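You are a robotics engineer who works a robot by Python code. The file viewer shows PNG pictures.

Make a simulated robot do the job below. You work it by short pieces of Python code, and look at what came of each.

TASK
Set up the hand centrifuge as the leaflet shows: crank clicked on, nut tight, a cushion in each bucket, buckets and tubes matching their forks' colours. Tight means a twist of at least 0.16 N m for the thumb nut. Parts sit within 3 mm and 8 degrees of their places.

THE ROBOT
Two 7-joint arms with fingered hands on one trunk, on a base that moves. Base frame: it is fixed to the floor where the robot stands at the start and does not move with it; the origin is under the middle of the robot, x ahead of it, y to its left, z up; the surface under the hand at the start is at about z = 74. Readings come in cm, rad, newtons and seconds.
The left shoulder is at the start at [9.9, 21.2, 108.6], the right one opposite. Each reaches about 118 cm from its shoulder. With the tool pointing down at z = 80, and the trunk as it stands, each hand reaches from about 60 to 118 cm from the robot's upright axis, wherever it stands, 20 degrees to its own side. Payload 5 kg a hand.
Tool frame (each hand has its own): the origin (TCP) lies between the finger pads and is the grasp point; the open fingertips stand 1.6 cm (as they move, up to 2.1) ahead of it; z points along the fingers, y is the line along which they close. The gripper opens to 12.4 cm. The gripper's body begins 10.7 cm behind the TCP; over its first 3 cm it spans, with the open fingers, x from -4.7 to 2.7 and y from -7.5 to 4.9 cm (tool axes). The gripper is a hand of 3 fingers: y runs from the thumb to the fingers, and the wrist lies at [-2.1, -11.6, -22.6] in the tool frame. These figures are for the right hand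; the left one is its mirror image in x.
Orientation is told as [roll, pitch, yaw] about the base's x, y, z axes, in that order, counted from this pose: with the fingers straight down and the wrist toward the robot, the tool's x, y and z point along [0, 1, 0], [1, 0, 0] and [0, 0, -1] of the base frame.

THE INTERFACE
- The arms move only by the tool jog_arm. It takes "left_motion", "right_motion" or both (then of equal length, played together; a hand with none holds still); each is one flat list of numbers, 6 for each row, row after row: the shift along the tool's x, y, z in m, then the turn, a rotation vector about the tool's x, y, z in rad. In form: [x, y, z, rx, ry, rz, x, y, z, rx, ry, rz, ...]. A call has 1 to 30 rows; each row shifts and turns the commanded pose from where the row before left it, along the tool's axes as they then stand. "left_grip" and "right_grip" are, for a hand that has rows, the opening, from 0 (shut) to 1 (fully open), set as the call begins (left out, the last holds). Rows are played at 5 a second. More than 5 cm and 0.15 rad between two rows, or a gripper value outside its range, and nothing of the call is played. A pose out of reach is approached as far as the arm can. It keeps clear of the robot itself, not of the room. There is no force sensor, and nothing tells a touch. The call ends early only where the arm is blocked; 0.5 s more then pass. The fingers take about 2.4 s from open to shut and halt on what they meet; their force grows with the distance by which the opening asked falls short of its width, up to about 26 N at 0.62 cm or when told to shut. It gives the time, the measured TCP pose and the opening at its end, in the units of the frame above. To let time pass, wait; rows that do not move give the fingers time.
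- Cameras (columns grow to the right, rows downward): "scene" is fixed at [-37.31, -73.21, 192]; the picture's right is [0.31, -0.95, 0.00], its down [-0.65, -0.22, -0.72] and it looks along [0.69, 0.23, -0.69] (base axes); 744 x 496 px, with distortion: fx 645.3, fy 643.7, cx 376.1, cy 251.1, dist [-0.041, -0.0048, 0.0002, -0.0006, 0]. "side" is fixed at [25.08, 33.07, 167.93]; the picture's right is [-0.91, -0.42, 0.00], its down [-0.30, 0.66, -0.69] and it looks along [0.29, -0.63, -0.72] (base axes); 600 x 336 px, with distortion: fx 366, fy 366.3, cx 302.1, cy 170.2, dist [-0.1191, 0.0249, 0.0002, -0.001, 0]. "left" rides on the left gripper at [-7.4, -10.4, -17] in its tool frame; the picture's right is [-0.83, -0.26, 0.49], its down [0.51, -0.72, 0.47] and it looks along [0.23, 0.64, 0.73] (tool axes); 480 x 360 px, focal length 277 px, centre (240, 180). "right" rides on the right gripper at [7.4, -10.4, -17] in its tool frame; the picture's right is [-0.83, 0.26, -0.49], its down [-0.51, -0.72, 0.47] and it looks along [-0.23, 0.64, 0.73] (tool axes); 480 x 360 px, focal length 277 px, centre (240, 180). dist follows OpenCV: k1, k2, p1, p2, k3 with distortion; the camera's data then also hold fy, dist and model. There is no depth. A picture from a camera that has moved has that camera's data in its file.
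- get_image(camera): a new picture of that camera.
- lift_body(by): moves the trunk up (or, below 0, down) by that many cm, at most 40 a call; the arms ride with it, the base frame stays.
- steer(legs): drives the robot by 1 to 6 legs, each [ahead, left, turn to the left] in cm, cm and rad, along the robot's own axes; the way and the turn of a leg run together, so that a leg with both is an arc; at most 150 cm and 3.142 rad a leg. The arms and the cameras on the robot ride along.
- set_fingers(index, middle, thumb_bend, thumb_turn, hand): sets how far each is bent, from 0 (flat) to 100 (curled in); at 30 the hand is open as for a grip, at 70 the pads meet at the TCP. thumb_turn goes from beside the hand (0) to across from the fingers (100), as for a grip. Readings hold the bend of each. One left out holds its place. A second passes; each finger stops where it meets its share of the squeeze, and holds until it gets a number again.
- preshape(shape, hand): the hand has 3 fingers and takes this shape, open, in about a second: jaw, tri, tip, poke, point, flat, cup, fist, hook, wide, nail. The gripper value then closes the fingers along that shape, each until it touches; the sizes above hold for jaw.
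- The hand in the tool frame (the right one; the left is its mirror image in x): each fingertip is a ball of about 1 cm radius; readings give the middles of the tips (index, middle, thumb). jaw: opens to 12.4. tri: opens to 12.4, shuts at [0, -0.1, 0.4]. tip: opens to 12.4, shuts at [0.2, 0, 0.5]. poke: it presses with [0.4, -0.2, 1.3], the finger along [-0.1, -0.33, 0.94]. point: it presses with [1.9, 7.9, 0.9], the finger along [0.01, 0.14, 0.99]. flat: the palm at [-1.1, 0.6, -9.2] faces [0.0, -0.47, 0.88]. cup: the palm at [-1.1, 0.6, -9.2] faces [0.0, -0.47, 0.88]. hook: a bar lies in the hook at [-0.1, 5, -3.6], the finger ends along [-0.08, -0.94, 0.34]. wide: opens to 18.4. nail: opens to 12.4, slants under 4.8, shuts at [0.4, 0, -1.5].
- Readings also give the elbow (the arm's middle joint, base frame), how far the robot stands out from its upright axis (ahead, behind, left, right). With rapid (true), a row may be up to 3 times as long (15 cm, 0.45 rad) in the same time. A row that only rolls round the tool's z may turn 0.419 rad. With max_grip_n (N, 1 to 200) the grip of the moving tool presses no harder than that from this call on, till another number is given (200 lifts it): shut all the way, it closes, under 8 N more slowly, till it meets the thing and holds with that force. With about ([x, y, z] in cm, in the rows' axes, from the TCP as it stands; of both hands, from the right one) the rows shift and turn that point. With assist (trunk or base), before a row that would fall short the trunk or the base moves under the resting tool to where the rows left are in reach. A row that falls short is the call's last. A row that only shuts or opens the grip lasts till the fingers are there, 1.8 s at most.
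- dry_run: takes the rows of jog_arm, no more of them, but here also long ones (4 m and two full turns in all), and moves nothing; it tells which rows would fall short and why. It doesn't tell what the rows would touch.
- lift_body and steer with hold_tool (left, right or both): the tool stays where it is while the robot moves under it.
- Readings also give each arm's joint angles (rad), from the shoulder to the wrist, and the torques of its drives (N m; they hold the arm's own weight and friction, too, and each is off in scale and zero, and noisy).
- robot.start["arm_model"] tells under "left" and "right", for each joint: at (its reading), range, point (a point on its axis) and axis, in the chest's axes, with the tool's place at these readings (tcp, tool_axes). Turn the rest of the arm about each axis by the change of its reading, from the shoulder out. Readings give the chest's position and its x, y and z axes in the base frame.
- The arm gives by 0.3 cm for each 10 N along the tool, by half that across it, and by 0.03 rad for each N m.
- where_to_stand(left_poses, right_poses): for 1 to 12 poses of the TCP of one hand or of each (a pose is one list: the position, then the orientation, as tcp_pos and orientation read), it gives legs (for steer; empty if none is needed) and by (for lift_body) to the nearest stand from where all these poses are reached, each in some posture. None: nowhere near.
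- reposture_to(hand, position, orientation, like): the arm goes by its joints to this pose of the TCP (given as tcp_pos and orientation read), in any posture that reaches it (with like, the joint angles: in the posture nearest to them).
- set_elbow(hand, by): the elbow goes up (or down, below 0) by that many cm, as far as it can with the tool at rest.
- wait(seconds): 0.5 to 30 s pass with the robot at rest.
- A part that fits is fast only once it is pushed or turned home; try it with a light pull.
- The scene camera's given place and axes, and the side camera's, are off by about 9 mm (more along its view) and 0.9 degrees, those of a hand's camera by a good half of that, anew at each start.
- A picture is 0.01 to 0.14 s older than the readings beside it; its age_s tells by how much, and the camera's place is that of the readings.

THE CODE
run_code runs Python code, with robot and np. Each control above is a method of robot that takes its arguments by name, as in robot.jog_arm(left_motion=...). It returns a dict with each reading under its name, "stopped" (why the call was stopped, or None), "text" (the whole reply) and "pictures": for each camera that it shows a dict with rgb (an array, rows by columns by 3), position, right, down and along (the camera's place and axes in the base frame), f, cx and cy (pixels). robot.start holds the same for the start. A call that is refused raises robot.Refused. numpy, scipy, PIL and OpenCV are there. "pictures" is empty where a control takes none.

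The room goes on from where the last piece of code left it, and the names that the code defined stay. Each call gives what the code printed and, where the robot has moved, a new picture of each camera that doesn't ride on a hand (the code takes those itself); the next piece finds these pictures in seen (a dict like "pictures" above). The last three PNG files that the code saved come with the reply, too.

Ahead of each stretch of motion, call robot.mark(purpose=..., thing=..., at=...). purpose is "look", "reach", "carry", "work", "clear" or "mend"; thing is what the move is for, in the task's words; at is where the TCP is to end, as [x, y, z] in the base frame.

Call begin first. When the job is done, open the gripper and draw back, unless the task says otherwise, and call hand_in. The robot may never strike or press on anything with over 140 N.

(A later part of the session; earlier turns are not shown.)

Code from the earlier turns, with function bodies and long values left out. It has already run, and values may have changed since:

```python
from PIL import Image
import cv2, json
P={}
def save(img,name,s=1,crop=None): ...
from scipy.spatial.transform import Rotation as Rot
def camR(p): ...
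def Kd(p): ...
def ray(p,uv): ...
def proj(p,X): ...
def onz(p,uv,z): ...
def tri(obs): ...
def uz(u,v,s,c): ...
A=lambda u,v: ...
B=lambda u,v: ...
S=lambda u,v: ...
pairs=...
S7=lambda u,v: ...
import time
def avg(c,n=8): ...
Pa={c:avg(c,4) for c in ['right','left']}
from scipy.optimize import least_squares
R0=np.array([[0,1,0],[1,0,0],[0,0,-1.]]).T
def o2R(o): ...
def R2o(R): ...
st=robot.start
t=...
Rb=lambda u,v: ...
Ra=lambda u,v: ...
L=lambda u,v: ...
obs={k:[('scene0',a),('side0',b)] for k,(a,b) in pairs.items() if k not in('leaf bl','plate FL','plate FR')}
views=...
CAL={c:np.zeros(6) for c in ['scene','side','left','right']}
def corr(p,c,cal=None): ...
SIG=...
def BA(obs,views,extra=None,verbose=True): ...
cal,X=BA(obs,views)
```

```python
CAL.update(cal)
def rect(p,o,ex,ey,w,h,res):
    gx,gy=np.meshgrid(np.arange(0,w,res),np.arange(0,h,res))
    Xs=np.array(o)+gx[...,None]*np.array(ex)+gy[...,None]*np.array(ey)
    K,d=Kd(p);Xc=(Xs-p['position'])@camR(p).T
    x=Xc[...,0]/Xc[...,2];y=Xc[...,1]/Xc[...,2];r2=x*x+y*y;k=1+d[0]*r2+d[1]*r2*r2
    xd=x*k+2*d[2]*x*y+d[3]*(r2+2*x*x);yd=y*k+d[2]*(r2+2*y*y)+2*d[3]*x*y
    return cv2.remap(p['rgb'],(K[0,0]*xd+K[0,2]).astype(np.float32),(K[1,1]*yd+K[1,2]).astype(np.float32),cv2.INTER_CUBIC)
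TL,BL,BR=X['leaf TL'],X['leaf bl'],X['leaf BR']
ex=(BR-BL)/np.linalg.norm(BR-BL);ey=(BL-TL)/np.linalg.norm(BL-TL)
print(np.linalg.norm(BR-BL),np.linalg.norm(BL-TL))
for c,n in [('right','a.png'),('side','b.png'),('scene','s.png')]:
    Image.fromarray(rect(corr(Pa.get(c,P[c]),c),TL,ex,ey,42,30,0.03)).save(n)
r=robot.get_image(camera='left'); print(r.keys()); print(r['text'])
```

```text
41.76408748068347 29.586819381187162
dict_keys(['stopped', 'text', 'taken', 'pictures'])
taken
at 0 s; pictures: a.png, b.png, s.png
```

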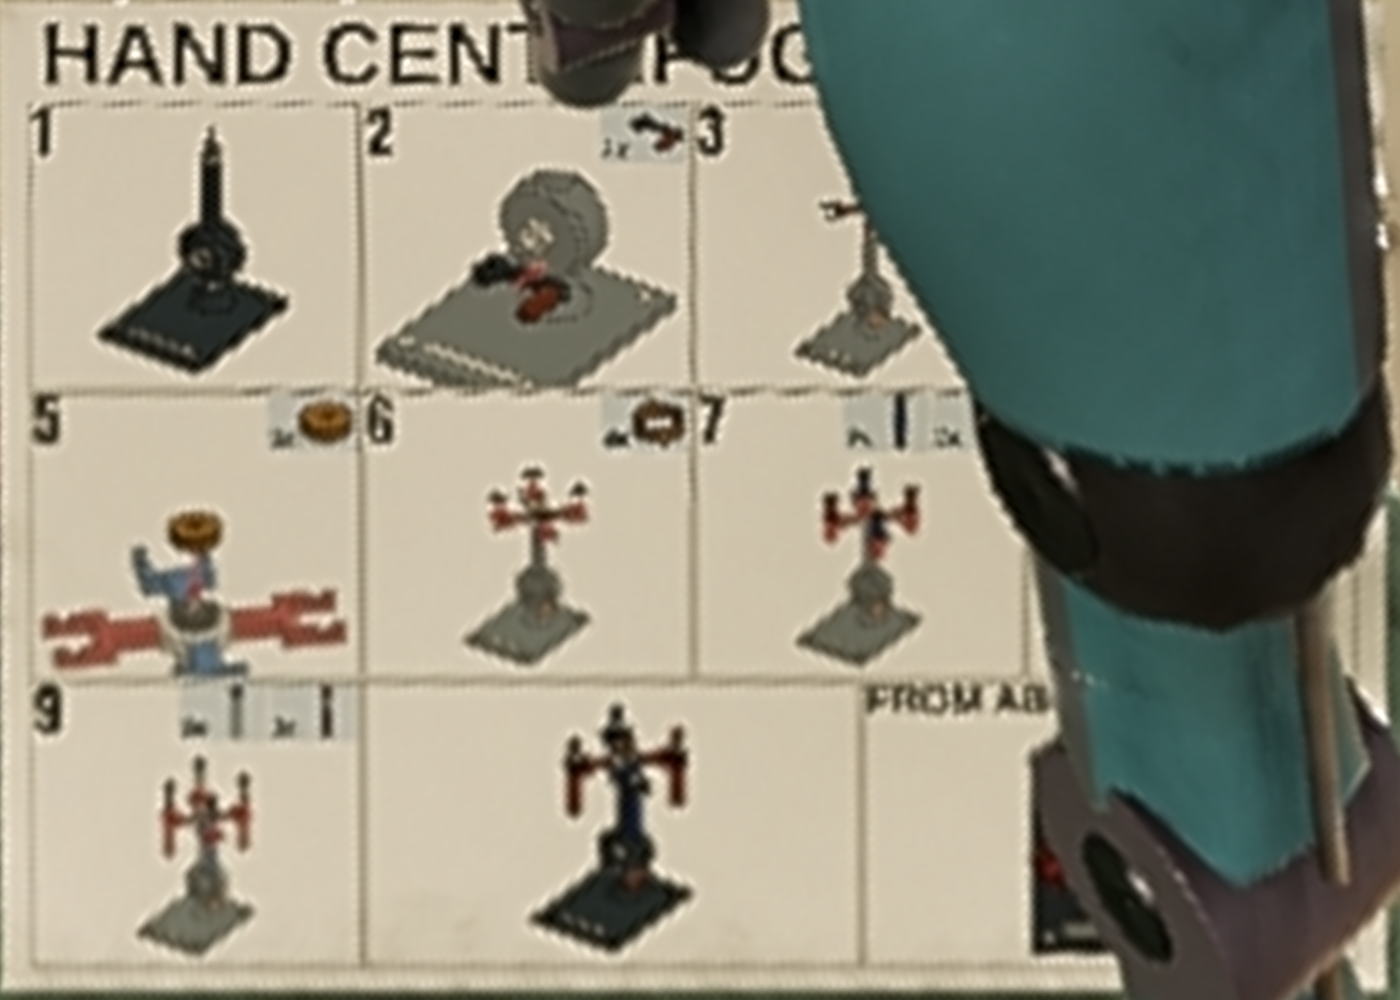

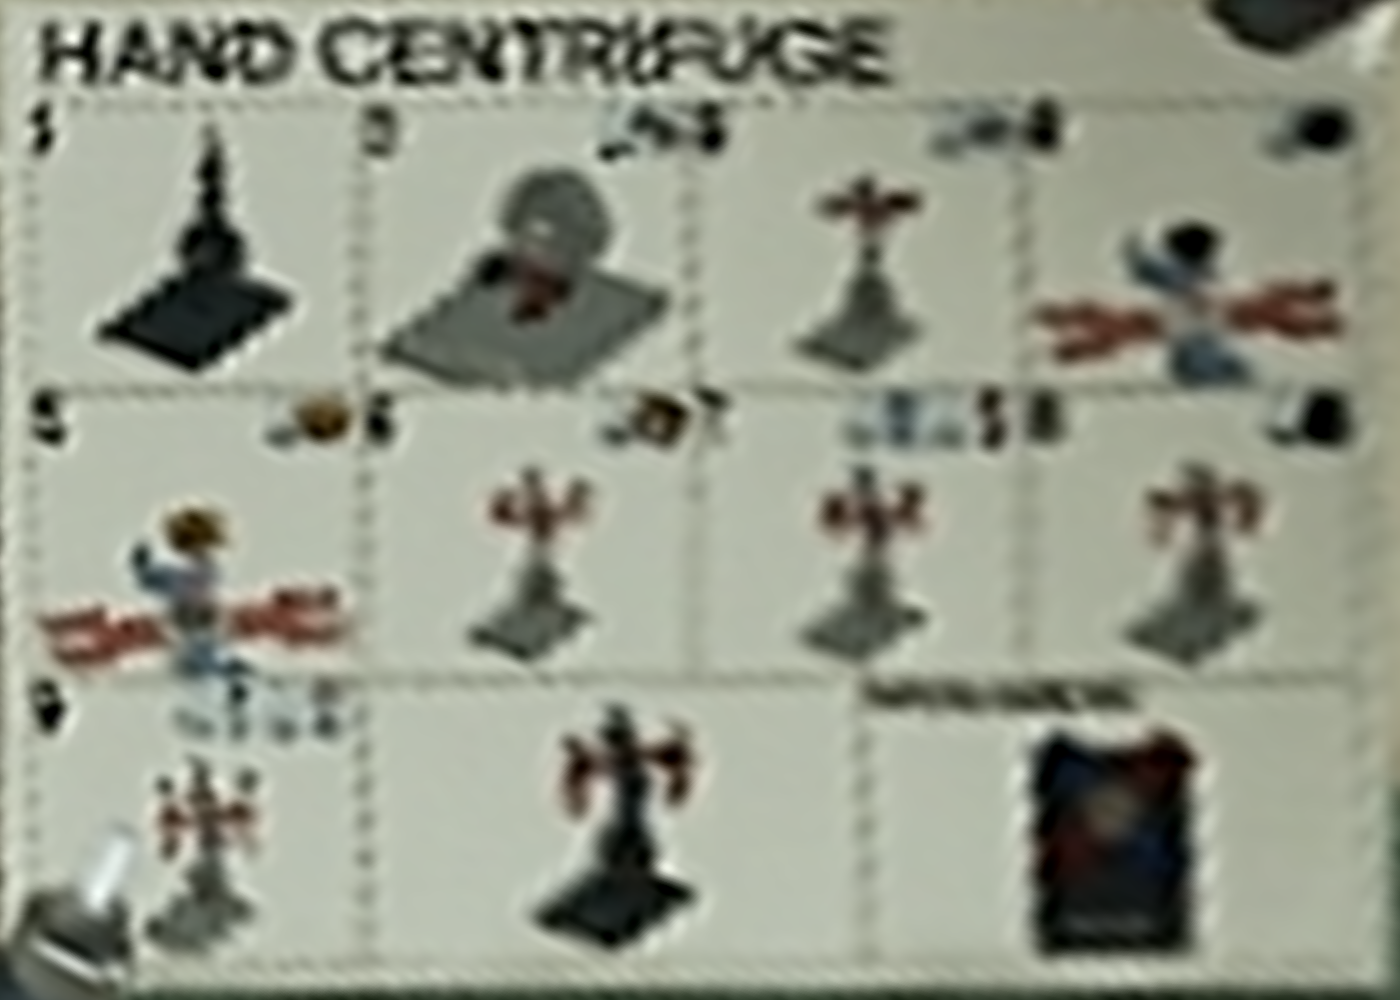

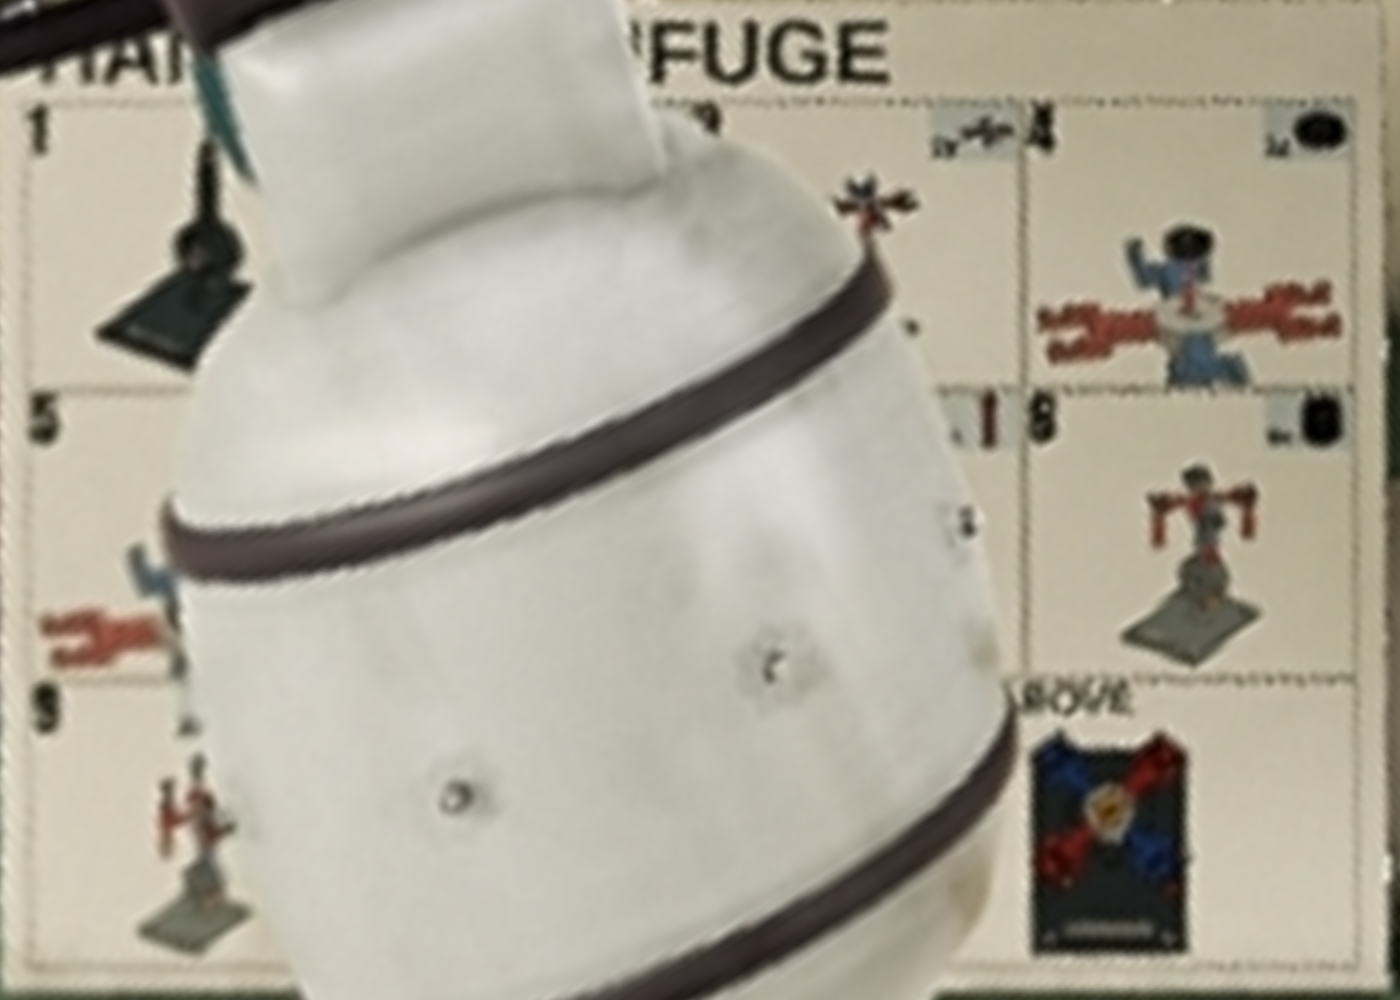

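```python
AM=st['arm_model']
def fk_chest(h,q,full=False):
    m=AM[h];R=np.eye(3);t=np.zeros(3);pts=[];axs=[]
    for i in range(7):
        p=R@np.array(m['point'][i])+t;a=R@np.array(m['axis'][i]);a/=np.linalg.norm(a)
        pts.append(p);axs.append(a)
        Ri=Rot.from_rotvec(a*(q[i]-m['at'][i])).as_matrix()
        R=Ri@R;t=Ri@(t-p)+p
    T=R@np.array(m['tcp'])+t;Rt=R@np.array(m['tool_axes']).T
    return (T,Rt,np.array(pts),np.array(axs)) if full else (T,Rt)
def chest(r): return np.array(r['chest position']),np.array(r['chest axes']).T
def fk(h,q,ch):
    T,Rt,pts,axs=fk_chest(h,q,True);c,Rc=ch
    return Rc@T+c,Rc@Rt,pts@Rc.T+c,axs@Rc.T
print(fk('left',st['left_joint angles'],chest(st))[:3])
def ik(h,pos,R,ch,q0,it=200,margin=0.03):
    rg=np.array(AM[h]['range']);lo=rg[:,0]+margin;hi=rg[:,1]-margin
    q=np.clip(np.array(q0,float),lo,hi)
    for k in range(it):
        T,Rt,pts,axs=fk(h,q,ch)
        e=np.r_[(pos-T)/30,Rot.from_matrix(R@Rt.T).as_rotvec()]
        if np.linalg.norm(e)<1e-4: break
        J=np.vstack([np.cross(axs,T-pts).T/30,axs.T])
        free=np.ones(7,bool)
        for _ in range(4):
            Jf=J*free;dq=Jf.T@np.linalg.solve(Jf@Jf.T+1e-3*np.eye(6),e)
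            bad=((q<=lo+1e-9)&(dq<0))|((q>=hi-1e-9)&(dq>0))
            if not bad.any():break
            free&=~bad
        n=np.abs(dq).max()
        q=np.clip(q+dq*min(1,.3/max(n,1e-9)),lo,hi)
    return q,np.linalg.norm(e)
hd=np.radians(-23.3);U=np.array([np.cos(hd),np.sin(hd),0]);V=np.array([-np.sin(hd),np.cos(hd),0]);Z=np.array([0,0,1.])
def Ryz(y,z):
    z=np.array(z,float);z/=np.linalg.norm(z);y=np.array(y,float);y=y-z*(y@z);y/=np.linalg.norm(y)
    return np.array([np.cross(y,z),y,z]).T
def Rdown(yawdeg): return o2R([0,0,np.radians(yawdeg)])
def pose(p,R): return [float(x) for x in list(p)+list(R2o(R))]
Lp=[pose([64.8,-16.7,77],Rdown(-61)),pose([46,-29,84],Ryz(-Z,U)),pose([86.7,-10.4,77],Rdown(-20)),pose([51.9,-31.6,106],Rdown(-20)),pose([51.9,-31.6,102],Rdown(-110)),pose([51.9,-31.6,102],Rdown(30)),pose([94,-3,77],Rdown(0)),pose([60,-14,77],Rdown(-30))]
for sub in [Lp,Lp[:2],Lp[2:]]:
    r=robot.where_to_stand(left_poses=sub);print(r['text'])
```

```text
(array([ 79.222, -13.576, 111.788]), array([[-0.001,  1.   , -0.002],
       [ 1.   ,  0.001,  0.001],
       [ 0.001, -0.002, -1.   ]]), array([[  9.825,  12.76 , 108.68 ],
       [  9.825,  21.14 , 108.68 ],
       [ 24.085,  22.071, 107.337],
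       [ 57.746,  21.526, 106.524],
       [ 63.34 ,  11.185, 115.145],
       [ 67.676, -11.483, 134.353],
       [ 70.986, -11.474, 129.954]]))
code7:40: UserWarning: Gimbal lock detected. Setting third angle to zero since it is not possible to uniquely determine all angles.
  Lp=[pose([64.8,-16.7,77],Rdown(-61)),pose([46,-29,84],Ryz(-Z,U)),pose([86.7,-10.4,77],Rdown(-20)),pose([51.9,-31.6,106],Rdown(-20)),pose([51.9,-31.6,102],Rdown(-110)),pose([51.9,-31.6,102],Rdown(30)),pose([94,-3,77],Rdown(0)),pose([60,-14,77],Rdown(-30))]
legs: []
by: 0.0
legs: []
by: 0.0
legs: []
by: -10.0
at 0 s; pictures: scene, side
```

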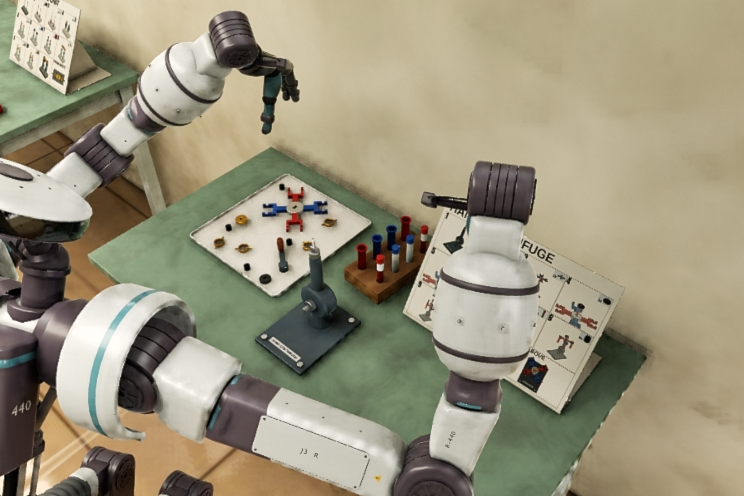

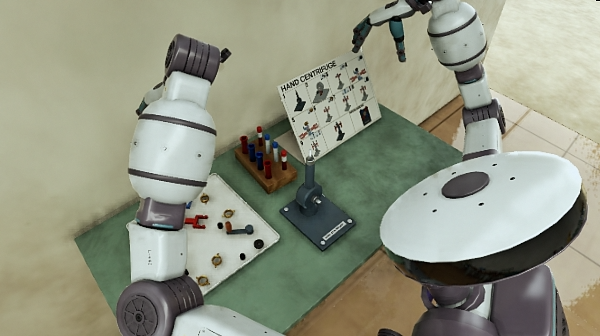

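```python
import warnings;warnings.filterwarnings('ignore')
rng=np.random.default_rng(0)
def best(h,pos,R,ch,n=12,elb_min=92):
    rg=np.array(AM[h]['range']);out=None
    for i in range(n):
        q0=np.array(st[h+'_joint angles'])+rng.normal(0,.7,7)*(i>0)
        q,e=ik(h,np.array(pos,float),R,ch,q0,it=60)
        if e<1e-3:
            pts=fk(h,q,ch)[2]
            if pts[3][2]<elb_min: continue
            m=np.min(np.minimum(q-rg[:,0],rg[:,1]-q))
            if out is None or m>out[0]: out=(m,q,pts[3])
    return out
def mkch(dz,pitch,dx=0,base=(0,0,0)):
    Rb_=Rot.from_euler('z',base[2]).as_matrix()
    return Rb_@np.array([8.2+dx,0,109.86+dz])+np.array([base[0],base[1],0]),Rb_@Rot.from_euler('y',pitch).as_matrix()
t=time.time()
for name,ch in [('now',chest(st)),('up15',mkch(15,.4,-3)),('up25',mkch(25,.2,-6))]:
    for h in ['left','right']:
        s=''
        for yaw in range(-180,181,30):
            b=best(h,[51.9,-31.6,103],Rdown(yaw),ch,n=5)
            s+=' %d:%s'%(yaw,'-' if b is None else '%.2f'%b[0])
        print(name,h,s)
print(time.time()-t)
```

```text
now left  -180:0.03 -150:0.34 -120:0.44 -90:0.34 -60:0.38 -30:0.37 0:0.24 30:0.14 60:0.04 90:- 120:- 150:0.10 180:0.07
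now right  -180:0.04 -150:- -120:0.05 -90:0.19 -60:0.07 -30:- 0:0.04 30:0.14 60:0.28 90:0.41 120:0.27 150:0.28 180:-
up15 left  -180:0.03 -150:0.36 -120:0.44 -90:0.53 -60:0.52 -30:0.39 0:0.09 30:0.16 60:0.07 90:- 120:0.03 150:0.08 180:0.22
up15 right  -180:0.33 -150:- -120:- -90:0.18 -60:0.04 -30:- 0:- 30:0.11 60:0.26 90:0.41 120:0.17 150:0.36 180:0.05
up25 left  -180:0.15 -150:0.30 -120:0.42 -90:0.49 -60:0.49 -30:0.44 0:0.31 30:0.13 60:0.06 90:- 120:- 150:0.09 180:0.14
up25 right  -180:0.04 -150:0.09 -120:- -90:0.12 -60:0.14 -30:0.07 0:0.09 30:0.20 60:0.35 90:0.50 120:0.17 150:0.04 180:0.14
13.415126085281372
at 0 s; pictures: none, as the robot has not moved
```

```python
from scipy.spatial.transform import Slerp, RotationSpline
from scipy.interpolate import CubicSpline, PchipInterpolator
last=dict(st)
def meas(h,r=None):
    r=r or last; return np.array(r[h+'_tcp_pos'],float),o2R(r[h+'_orientation'])
CMD={h:meas(h) for h in ['left','right']}
def torows(start,poses):
    p,R=start;rows=[]
    for p2,R2 in poses:
        rows.append(np.r_[R.T@(p2-p)/100,Rot.from_matrix(R.T@R2).as_rotvec()]);p,R=p2,R2
    return np.array(rows)
def path(start,wps,v=3.5,w=0.12,blend=0.0,ease=True,n=None):
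    """polyline through wps with rounded corners, eased at both ends; returns poses per row"""
    Ps=[np.array(start[0],float)]+[np.array(p,float) for p,R in wps];Rs=[start[1]]+[R for p,R in wps]
    d=[max(np.linalg.norm(Ps[i+1]-Ps[i])/v,Rot.from_matrix(Rs[i].T@Rs[i+1]).magnitude()/w,1e-4) for i in range(len(wps))]
    s=np.r_[0,np.cumsum(d)];T=s[-1]
    sl=Slerp(s,Rot.from_matrix(Rs));Pa_=np.array(Ps)
    def at(x):
        if blend>0 and len(wps)>1:
            b=min(blend,x,T-x);xs=np.linspace(x-b,x+b,9).clip(0,T)
        else: xs=np.array([x])
        return np.array([np.interp(xs,s,Pa_[:,k]).mean() for k in range(3)]),sl(xs).mean().as_matrix()
    if n is None: n=max(1,int(np.ceil(T+(1.0 if ease and T>1.5 else 0)-1e-6)))
    wt=np.ones(n)
    if ease and n>2: wt[0]=wt[-1]=.5
    xs=(np.cumsum(wt)/wt.sum()*T).clip(0,T)
    return [at(x) for x in xs]
def dry(h,wps,start=None):
    rows=torows(start or CMD[h],[(np.array(p,float),R) for p,R in wps])
    return robot.dry_run(**{h+'_motion':[float(x) for x in rows.ravel()]})
hub=np.array([64.83,-16.72,77]);a_=np.array([.875,.483,0]);s_=np.cross(Z,a_)
tipS=np.array([47.88,-29.88,83.9])
for th in [0,20,40]:
    c,s=np.cos(np.radians(th)),np.sin(np.radians(th))
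    Rp=Ryz(-s_,-Z*c+a_*s);Ri=Ryz(-Z,U*c-V*s)
    r=dry('left',[(hub+[0,0,12],Rp),(hub,Rp),(hub+[0,0,10],Rp),(tipS-6*U+2*Z,Ri),(tipS,Ri)])
    print(th,r['text'])
    b=best('left',tipS,Ri,chest(st),n=20,elb_min=85);print(b)
print(r.keys())
```

```text
0 left hand would fall short: row 4 (row 4: the arm would meet the other arm; short by 1.7 cm and 0.175 rad; another posture of the arm reaches the last pose; with assist the robot looks for a place from which the rows are in reach)
left fingertips at the last pose, as now bent (base frame): [[48.6, -29.2, 76.8], [47.7, -31.6, 76.8], [48.1, -30.0, 91.1]]
(np.float64(0.18475523318599052), array([ 2.061, -0.169, -1.831,  2.184,  0.461, -1.822, -1.228]), array([ 55.8  ,   9.657, 101.219]))
20 every row is in reach
left fingertips at the last pose, as now bent (base frame): [[48.8, -29.5, 76.8], [47.2, -31.4, 76.8], [48.0, -30.0, 91.1]]
(np.float64(0.213130797339514), array([ 2.336, -0.079, -1.989,  2.3  ,  0.431, -1.378, -1.204]), array([ 57.022,  14.106, 113.602]))
40 every row is in reach
left fingertips at the last pose, as now bent (base frame): [[48.9, -29.9, 76.8], [46.7, -31.1, 76.8], [48.0, -30.1, 91.1]]
(np.float64(0.18661213350902006), array([ 1.937,  0.241, -1.727,  2.327,  0.401, -1.137, -1.958]), array([55.331, 29.091, 95.747]))
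dict_keys(['stopped', 'text', 'every row is in reach', 'left fingertips at the last pose, as now bent (base frame)', 'pictures'])
at 0 s; pictures: scene, side
```

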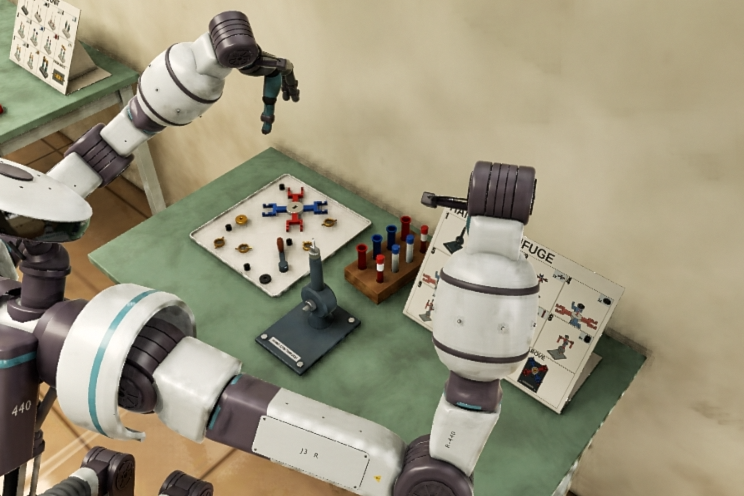

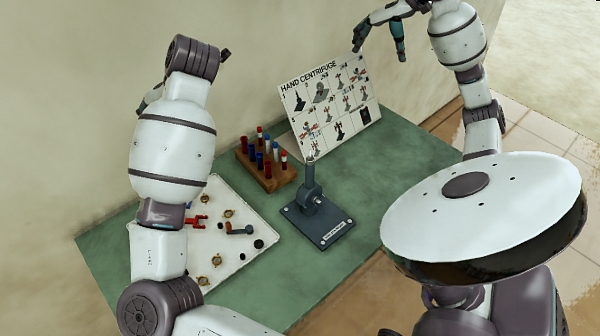

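```python
LOG=[]
def upd(r):
    global last
    last={**last,**{k:v for k,v in r.items() if k!='pictures'}};LOG.append(last)
    if r.get('stopped'): print('STOPPED',r['stopped'])
    return r
def show(h):
    p,R=meas(h);pc,Rc=CMD[h]
    print(h,'t',last['clock'],'pos',p,'err',p-pc,'rot err deg',np.degrees(Rot.from_matrix(R@Rc.T).as_rotvec()),'w',last[h+'_gripper_width'],'\n  tips',last[h+'_fingertips'],'bend',last[h+'_bend'],'\n  q',last[h+'_joint angles'],'elb',last[h+'_elbow'],'chest',last['chest position'],'\n  tau',last[h+'_joint torques'])
def play(h,poses,grip=None,force=None,quiet=False,**kw):
    for i in range(0,len(poses),30):
        ch=poses[i:i+30];rows=torows(CMD[h],ch)
        a={h+'_motion':[float(x) for x in rows.ravel()],**kw}
        if grip is not None and i==0:a[h+'_grip']=float(grip)
        if force is not None and i==0:a['max_grip_n']=force
        r=upd(robot.jog_arm(**a));CMD[h]=(np.array(ch[-1][0]),ch[-1][1])
        if r.get('stopped') or 'short' in r['text']:
            print(r['text']);CMD[h]=meas(h);return r
    if not quiet: show(h)
    return r
def go(h,wps,grip=None,force=None,v=3.5,w=.12,blend=1.0,quiet=False,n=None,**kw):
    return play(h,path(CMD[h],wps,v,w,blend,n=n),grip,force,quiet,**kw)
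def mark(p,t,at): robot.mark(purpose=p,thing=t,at=[round(float(x),1) for x in at])
def snap(c,name=None,n=4):
    ims=[]
    for i in range(n):
        p=robot.get_image(camera=c)['pictures'][c]; ims.append(p['rgb'].astype(float))
    p=dict(p); p['rgb']=np.clip(np.mean(ims,axis=0)+.5,0,255).astype(np.uint8)
    if name: views[name]=(c,p,meas(c) if c in('left','right') else None)
    return p
th=np.radians(25);Rp=Ryz(-s_,-Z*np.cos(th)+a_*np.sin(th))
mark('reach','crank',hub)
r=upd(robot.preshape(shape='tip',hand='left'));print(r['text'])
r=go('left',[(hub-Rp[:,2]*14,Rp)],grip=0.45)
p=snap('left','L1');save(p['rgb'],'a.png',3)
print(r['text'])
```

```text
clock: 0.9
left_tcp_pos: [79.31, -13.63, 111.86]
left_orientation: [0.001, 0.001, -0.001]
left_gripper_width: 11.9
left_shape: tip
left_bend: [32.0, 90.0, 30.0, 97.0]
left_fingertips: [[-0.13, 6.69, 0.33], [1.27, -0.44, -5.03], [-0.03, -7.2, 0.23]]
left_joint angles: [2.108, 0.065, -0.862, 1.536, 0.709, -2.011, 0.986]
left_joint torques: [41.29, -5.12, 20.23, 2.04, -0.55, 0.82, 0.16]
left_elbow: [57.88, 21.49, 106.26]
right_tcp_pos: [45.28, -66.88, 113.95]
right_orientation: [0.0, -0.001, 0.002]
right_gripper_width: 12.35
right_shape: jaw
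right_bend: [30.0, 30.0, 30.0, 97.0]
right_fingertips: [[0.88, 7.04, 0.43], [-1.65, 7.2, 0.48], [0.01, -7.25, 0.19]]
right_joint angles: [0.436, 1.309, 1.176, 1.878, 1.494, -1.923, 0.068]
right_joint torques: [8.57, 41.01, 9.14, 1.88, -0.08, 1.29, -0.16]
right_elbow: [9.53, -68.5, 99.37]
trunk travel left (down, up): [-27.5, 28.8]
robot x, y, heading: [-0.09, 0.2, 0.002]
stands out: [87.3, 29.7, 29.9, 78.0]
chest position: [8.21, -0.03, 109.86]
chest axes: [[0.8074, 0.0, -0.59], [0.0, 1.0, 0.0], [0.59, 0.0, 0.8074]]
left t 3.6 pos [ 59.62 -19.51  89.57] err [-0.032  0.068 -0.12 ] rot err deg [ 0.024 -0.044  0.253] w 5.71 
  tips [[0.05, 3.73, 0.59], [1.31, -0.39, -5.68], [-0.02, -3.88, 0.46]] bend [51.0, 93.0, 51.0, 100.0] 
  q [2.073, 0.248, -1.412, 2.133, 0.799, -1.525, 0.609] elb [56.88, 29.66, 103.41] chest [8.28, -0.02, 110.11] 
  tau [33.01, -4.62, 24.45, -1.5, -0.72, 0.57, 0.12]
clock: 3.6
left_tcp_pos: [59.62, -19.51, 89.57]
left_orientation: [0.437, 0.0, -1.062]
left_gripper_width: 5.71
left_shape: tip
left_bend: [51.0, 93.0, 51.0, 100.0]
left_fingertips: [[0.05, 3.73, 0.59], [1.31, -0.39, -5.68], [-0.02, -3.88, 0.46]]
left_joint angles: [2.073, 0.248, -1.412, 2.133, 0.799, -1.525, 0.609]
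left_joint torques: [33.01, -4.62, 24.45, -1.5, -0.72, 0.57, 0.12]
left_elbow: [56.88, 29.66, 103.41]
right_tcp_pos: [45.28, -66.9, 113.94]
right_orientation: [0.0, -0.001, 0.002]
right_gripper_width: 12.35
right_shape: jaw
right_bend: [30.0, 30.0, 30.0, 97.0]
right_fingertips: [[0.88, 7.04, 0.43], [-1.65, 7.2, 0.48], [0.01, -7.25, 0.19]]
right_joint angles: [0.435, 1.306, 1.173, 1.88, 1.492, -1.922, 0.068]
right_joint torques: [8.84, 40.88, 8.01, 1.75, -0.26, 1.23, -0.02]
right_elbow: [9.29, -68.37, 99.38]
left joints allow a turn about the tool's z of: [3.665, -2.094]
trunk travel left (down, up): [-27.5, 28.8]
robot x, y, heading: [-0.09, 0.2, 0.002]
stands out: [64.8, 29.7, 37.5, 78.0]
chest position: [8.28, -0.02, 110.11]
chest axes: [[0.8085, 0.0001, -0.5885], [0.0, 1.0, 0.0001], [0.5885, -0.0001, 0.8085]]
at 4 s; pictures: scene, side, a.png
```

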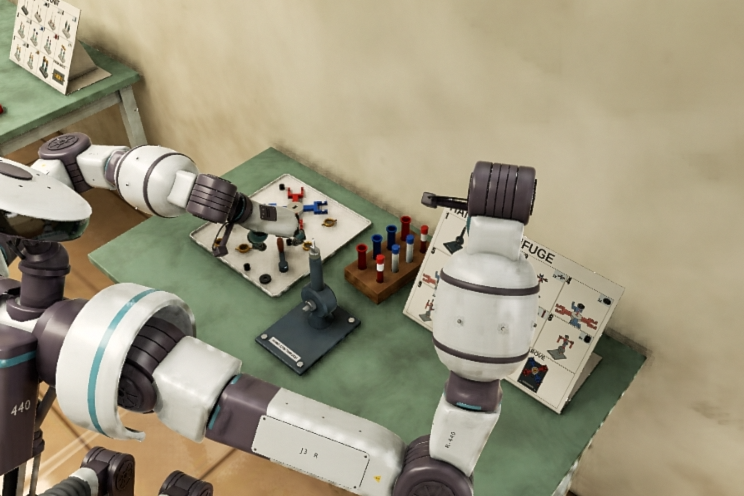

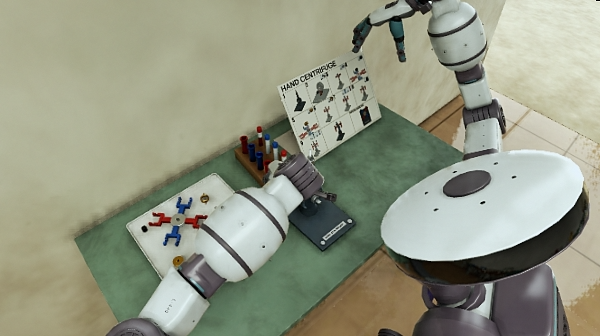

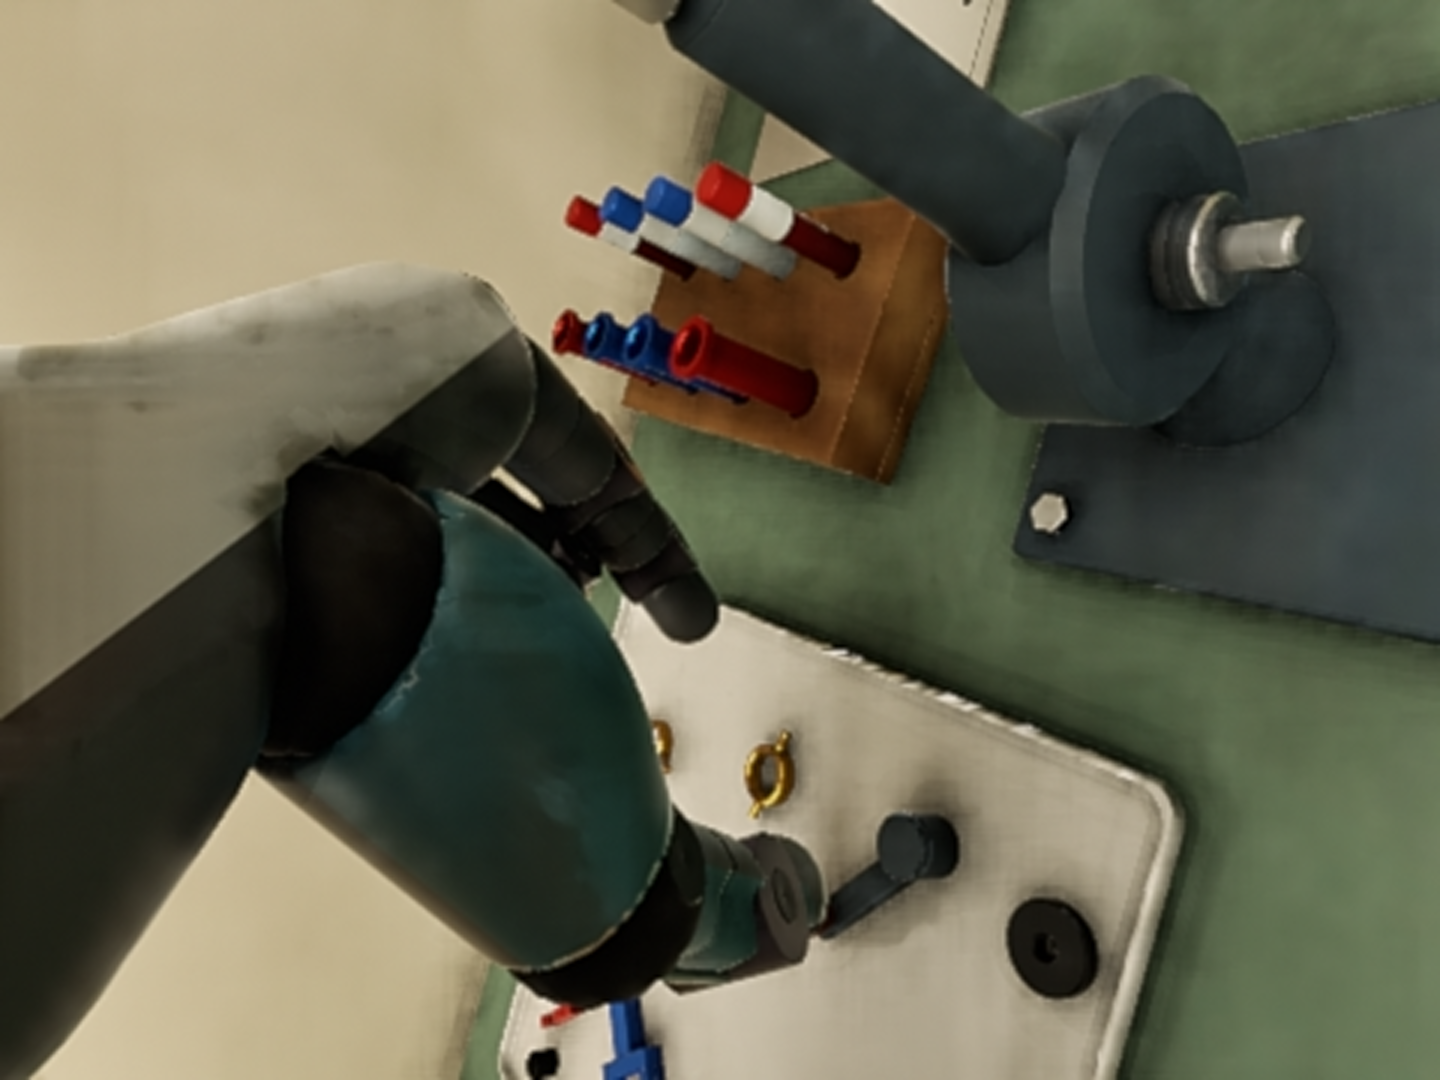

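```python
p=snap('left','L1',n=8)
def gam(a,g=.6): return (255*(a/255.)**g).astype(np.uint8)
save(gam(p['rgb'],.8),'a.png',12,(345,20,455,150));save(gam(p['rgb']),'b.png',9,(230,225,400,345));save(p['rgb'],'s.png',7,(175,45,365,195))
R=meas('left')[1];print(R.T@(p['position']-meas('left')[0]),camR(p)@R,p['position'])
```

```text
[ -7.435 -10.289 -16.95 ] [[-0.831 -0.261  0.491]
 [ 0.506 -0.722  0.472]
 [ 0.231  0.641  0.732]] [ 42.46 -17.3  101.78]
at 4 s; pictures: a.png, b.png, s.png
```

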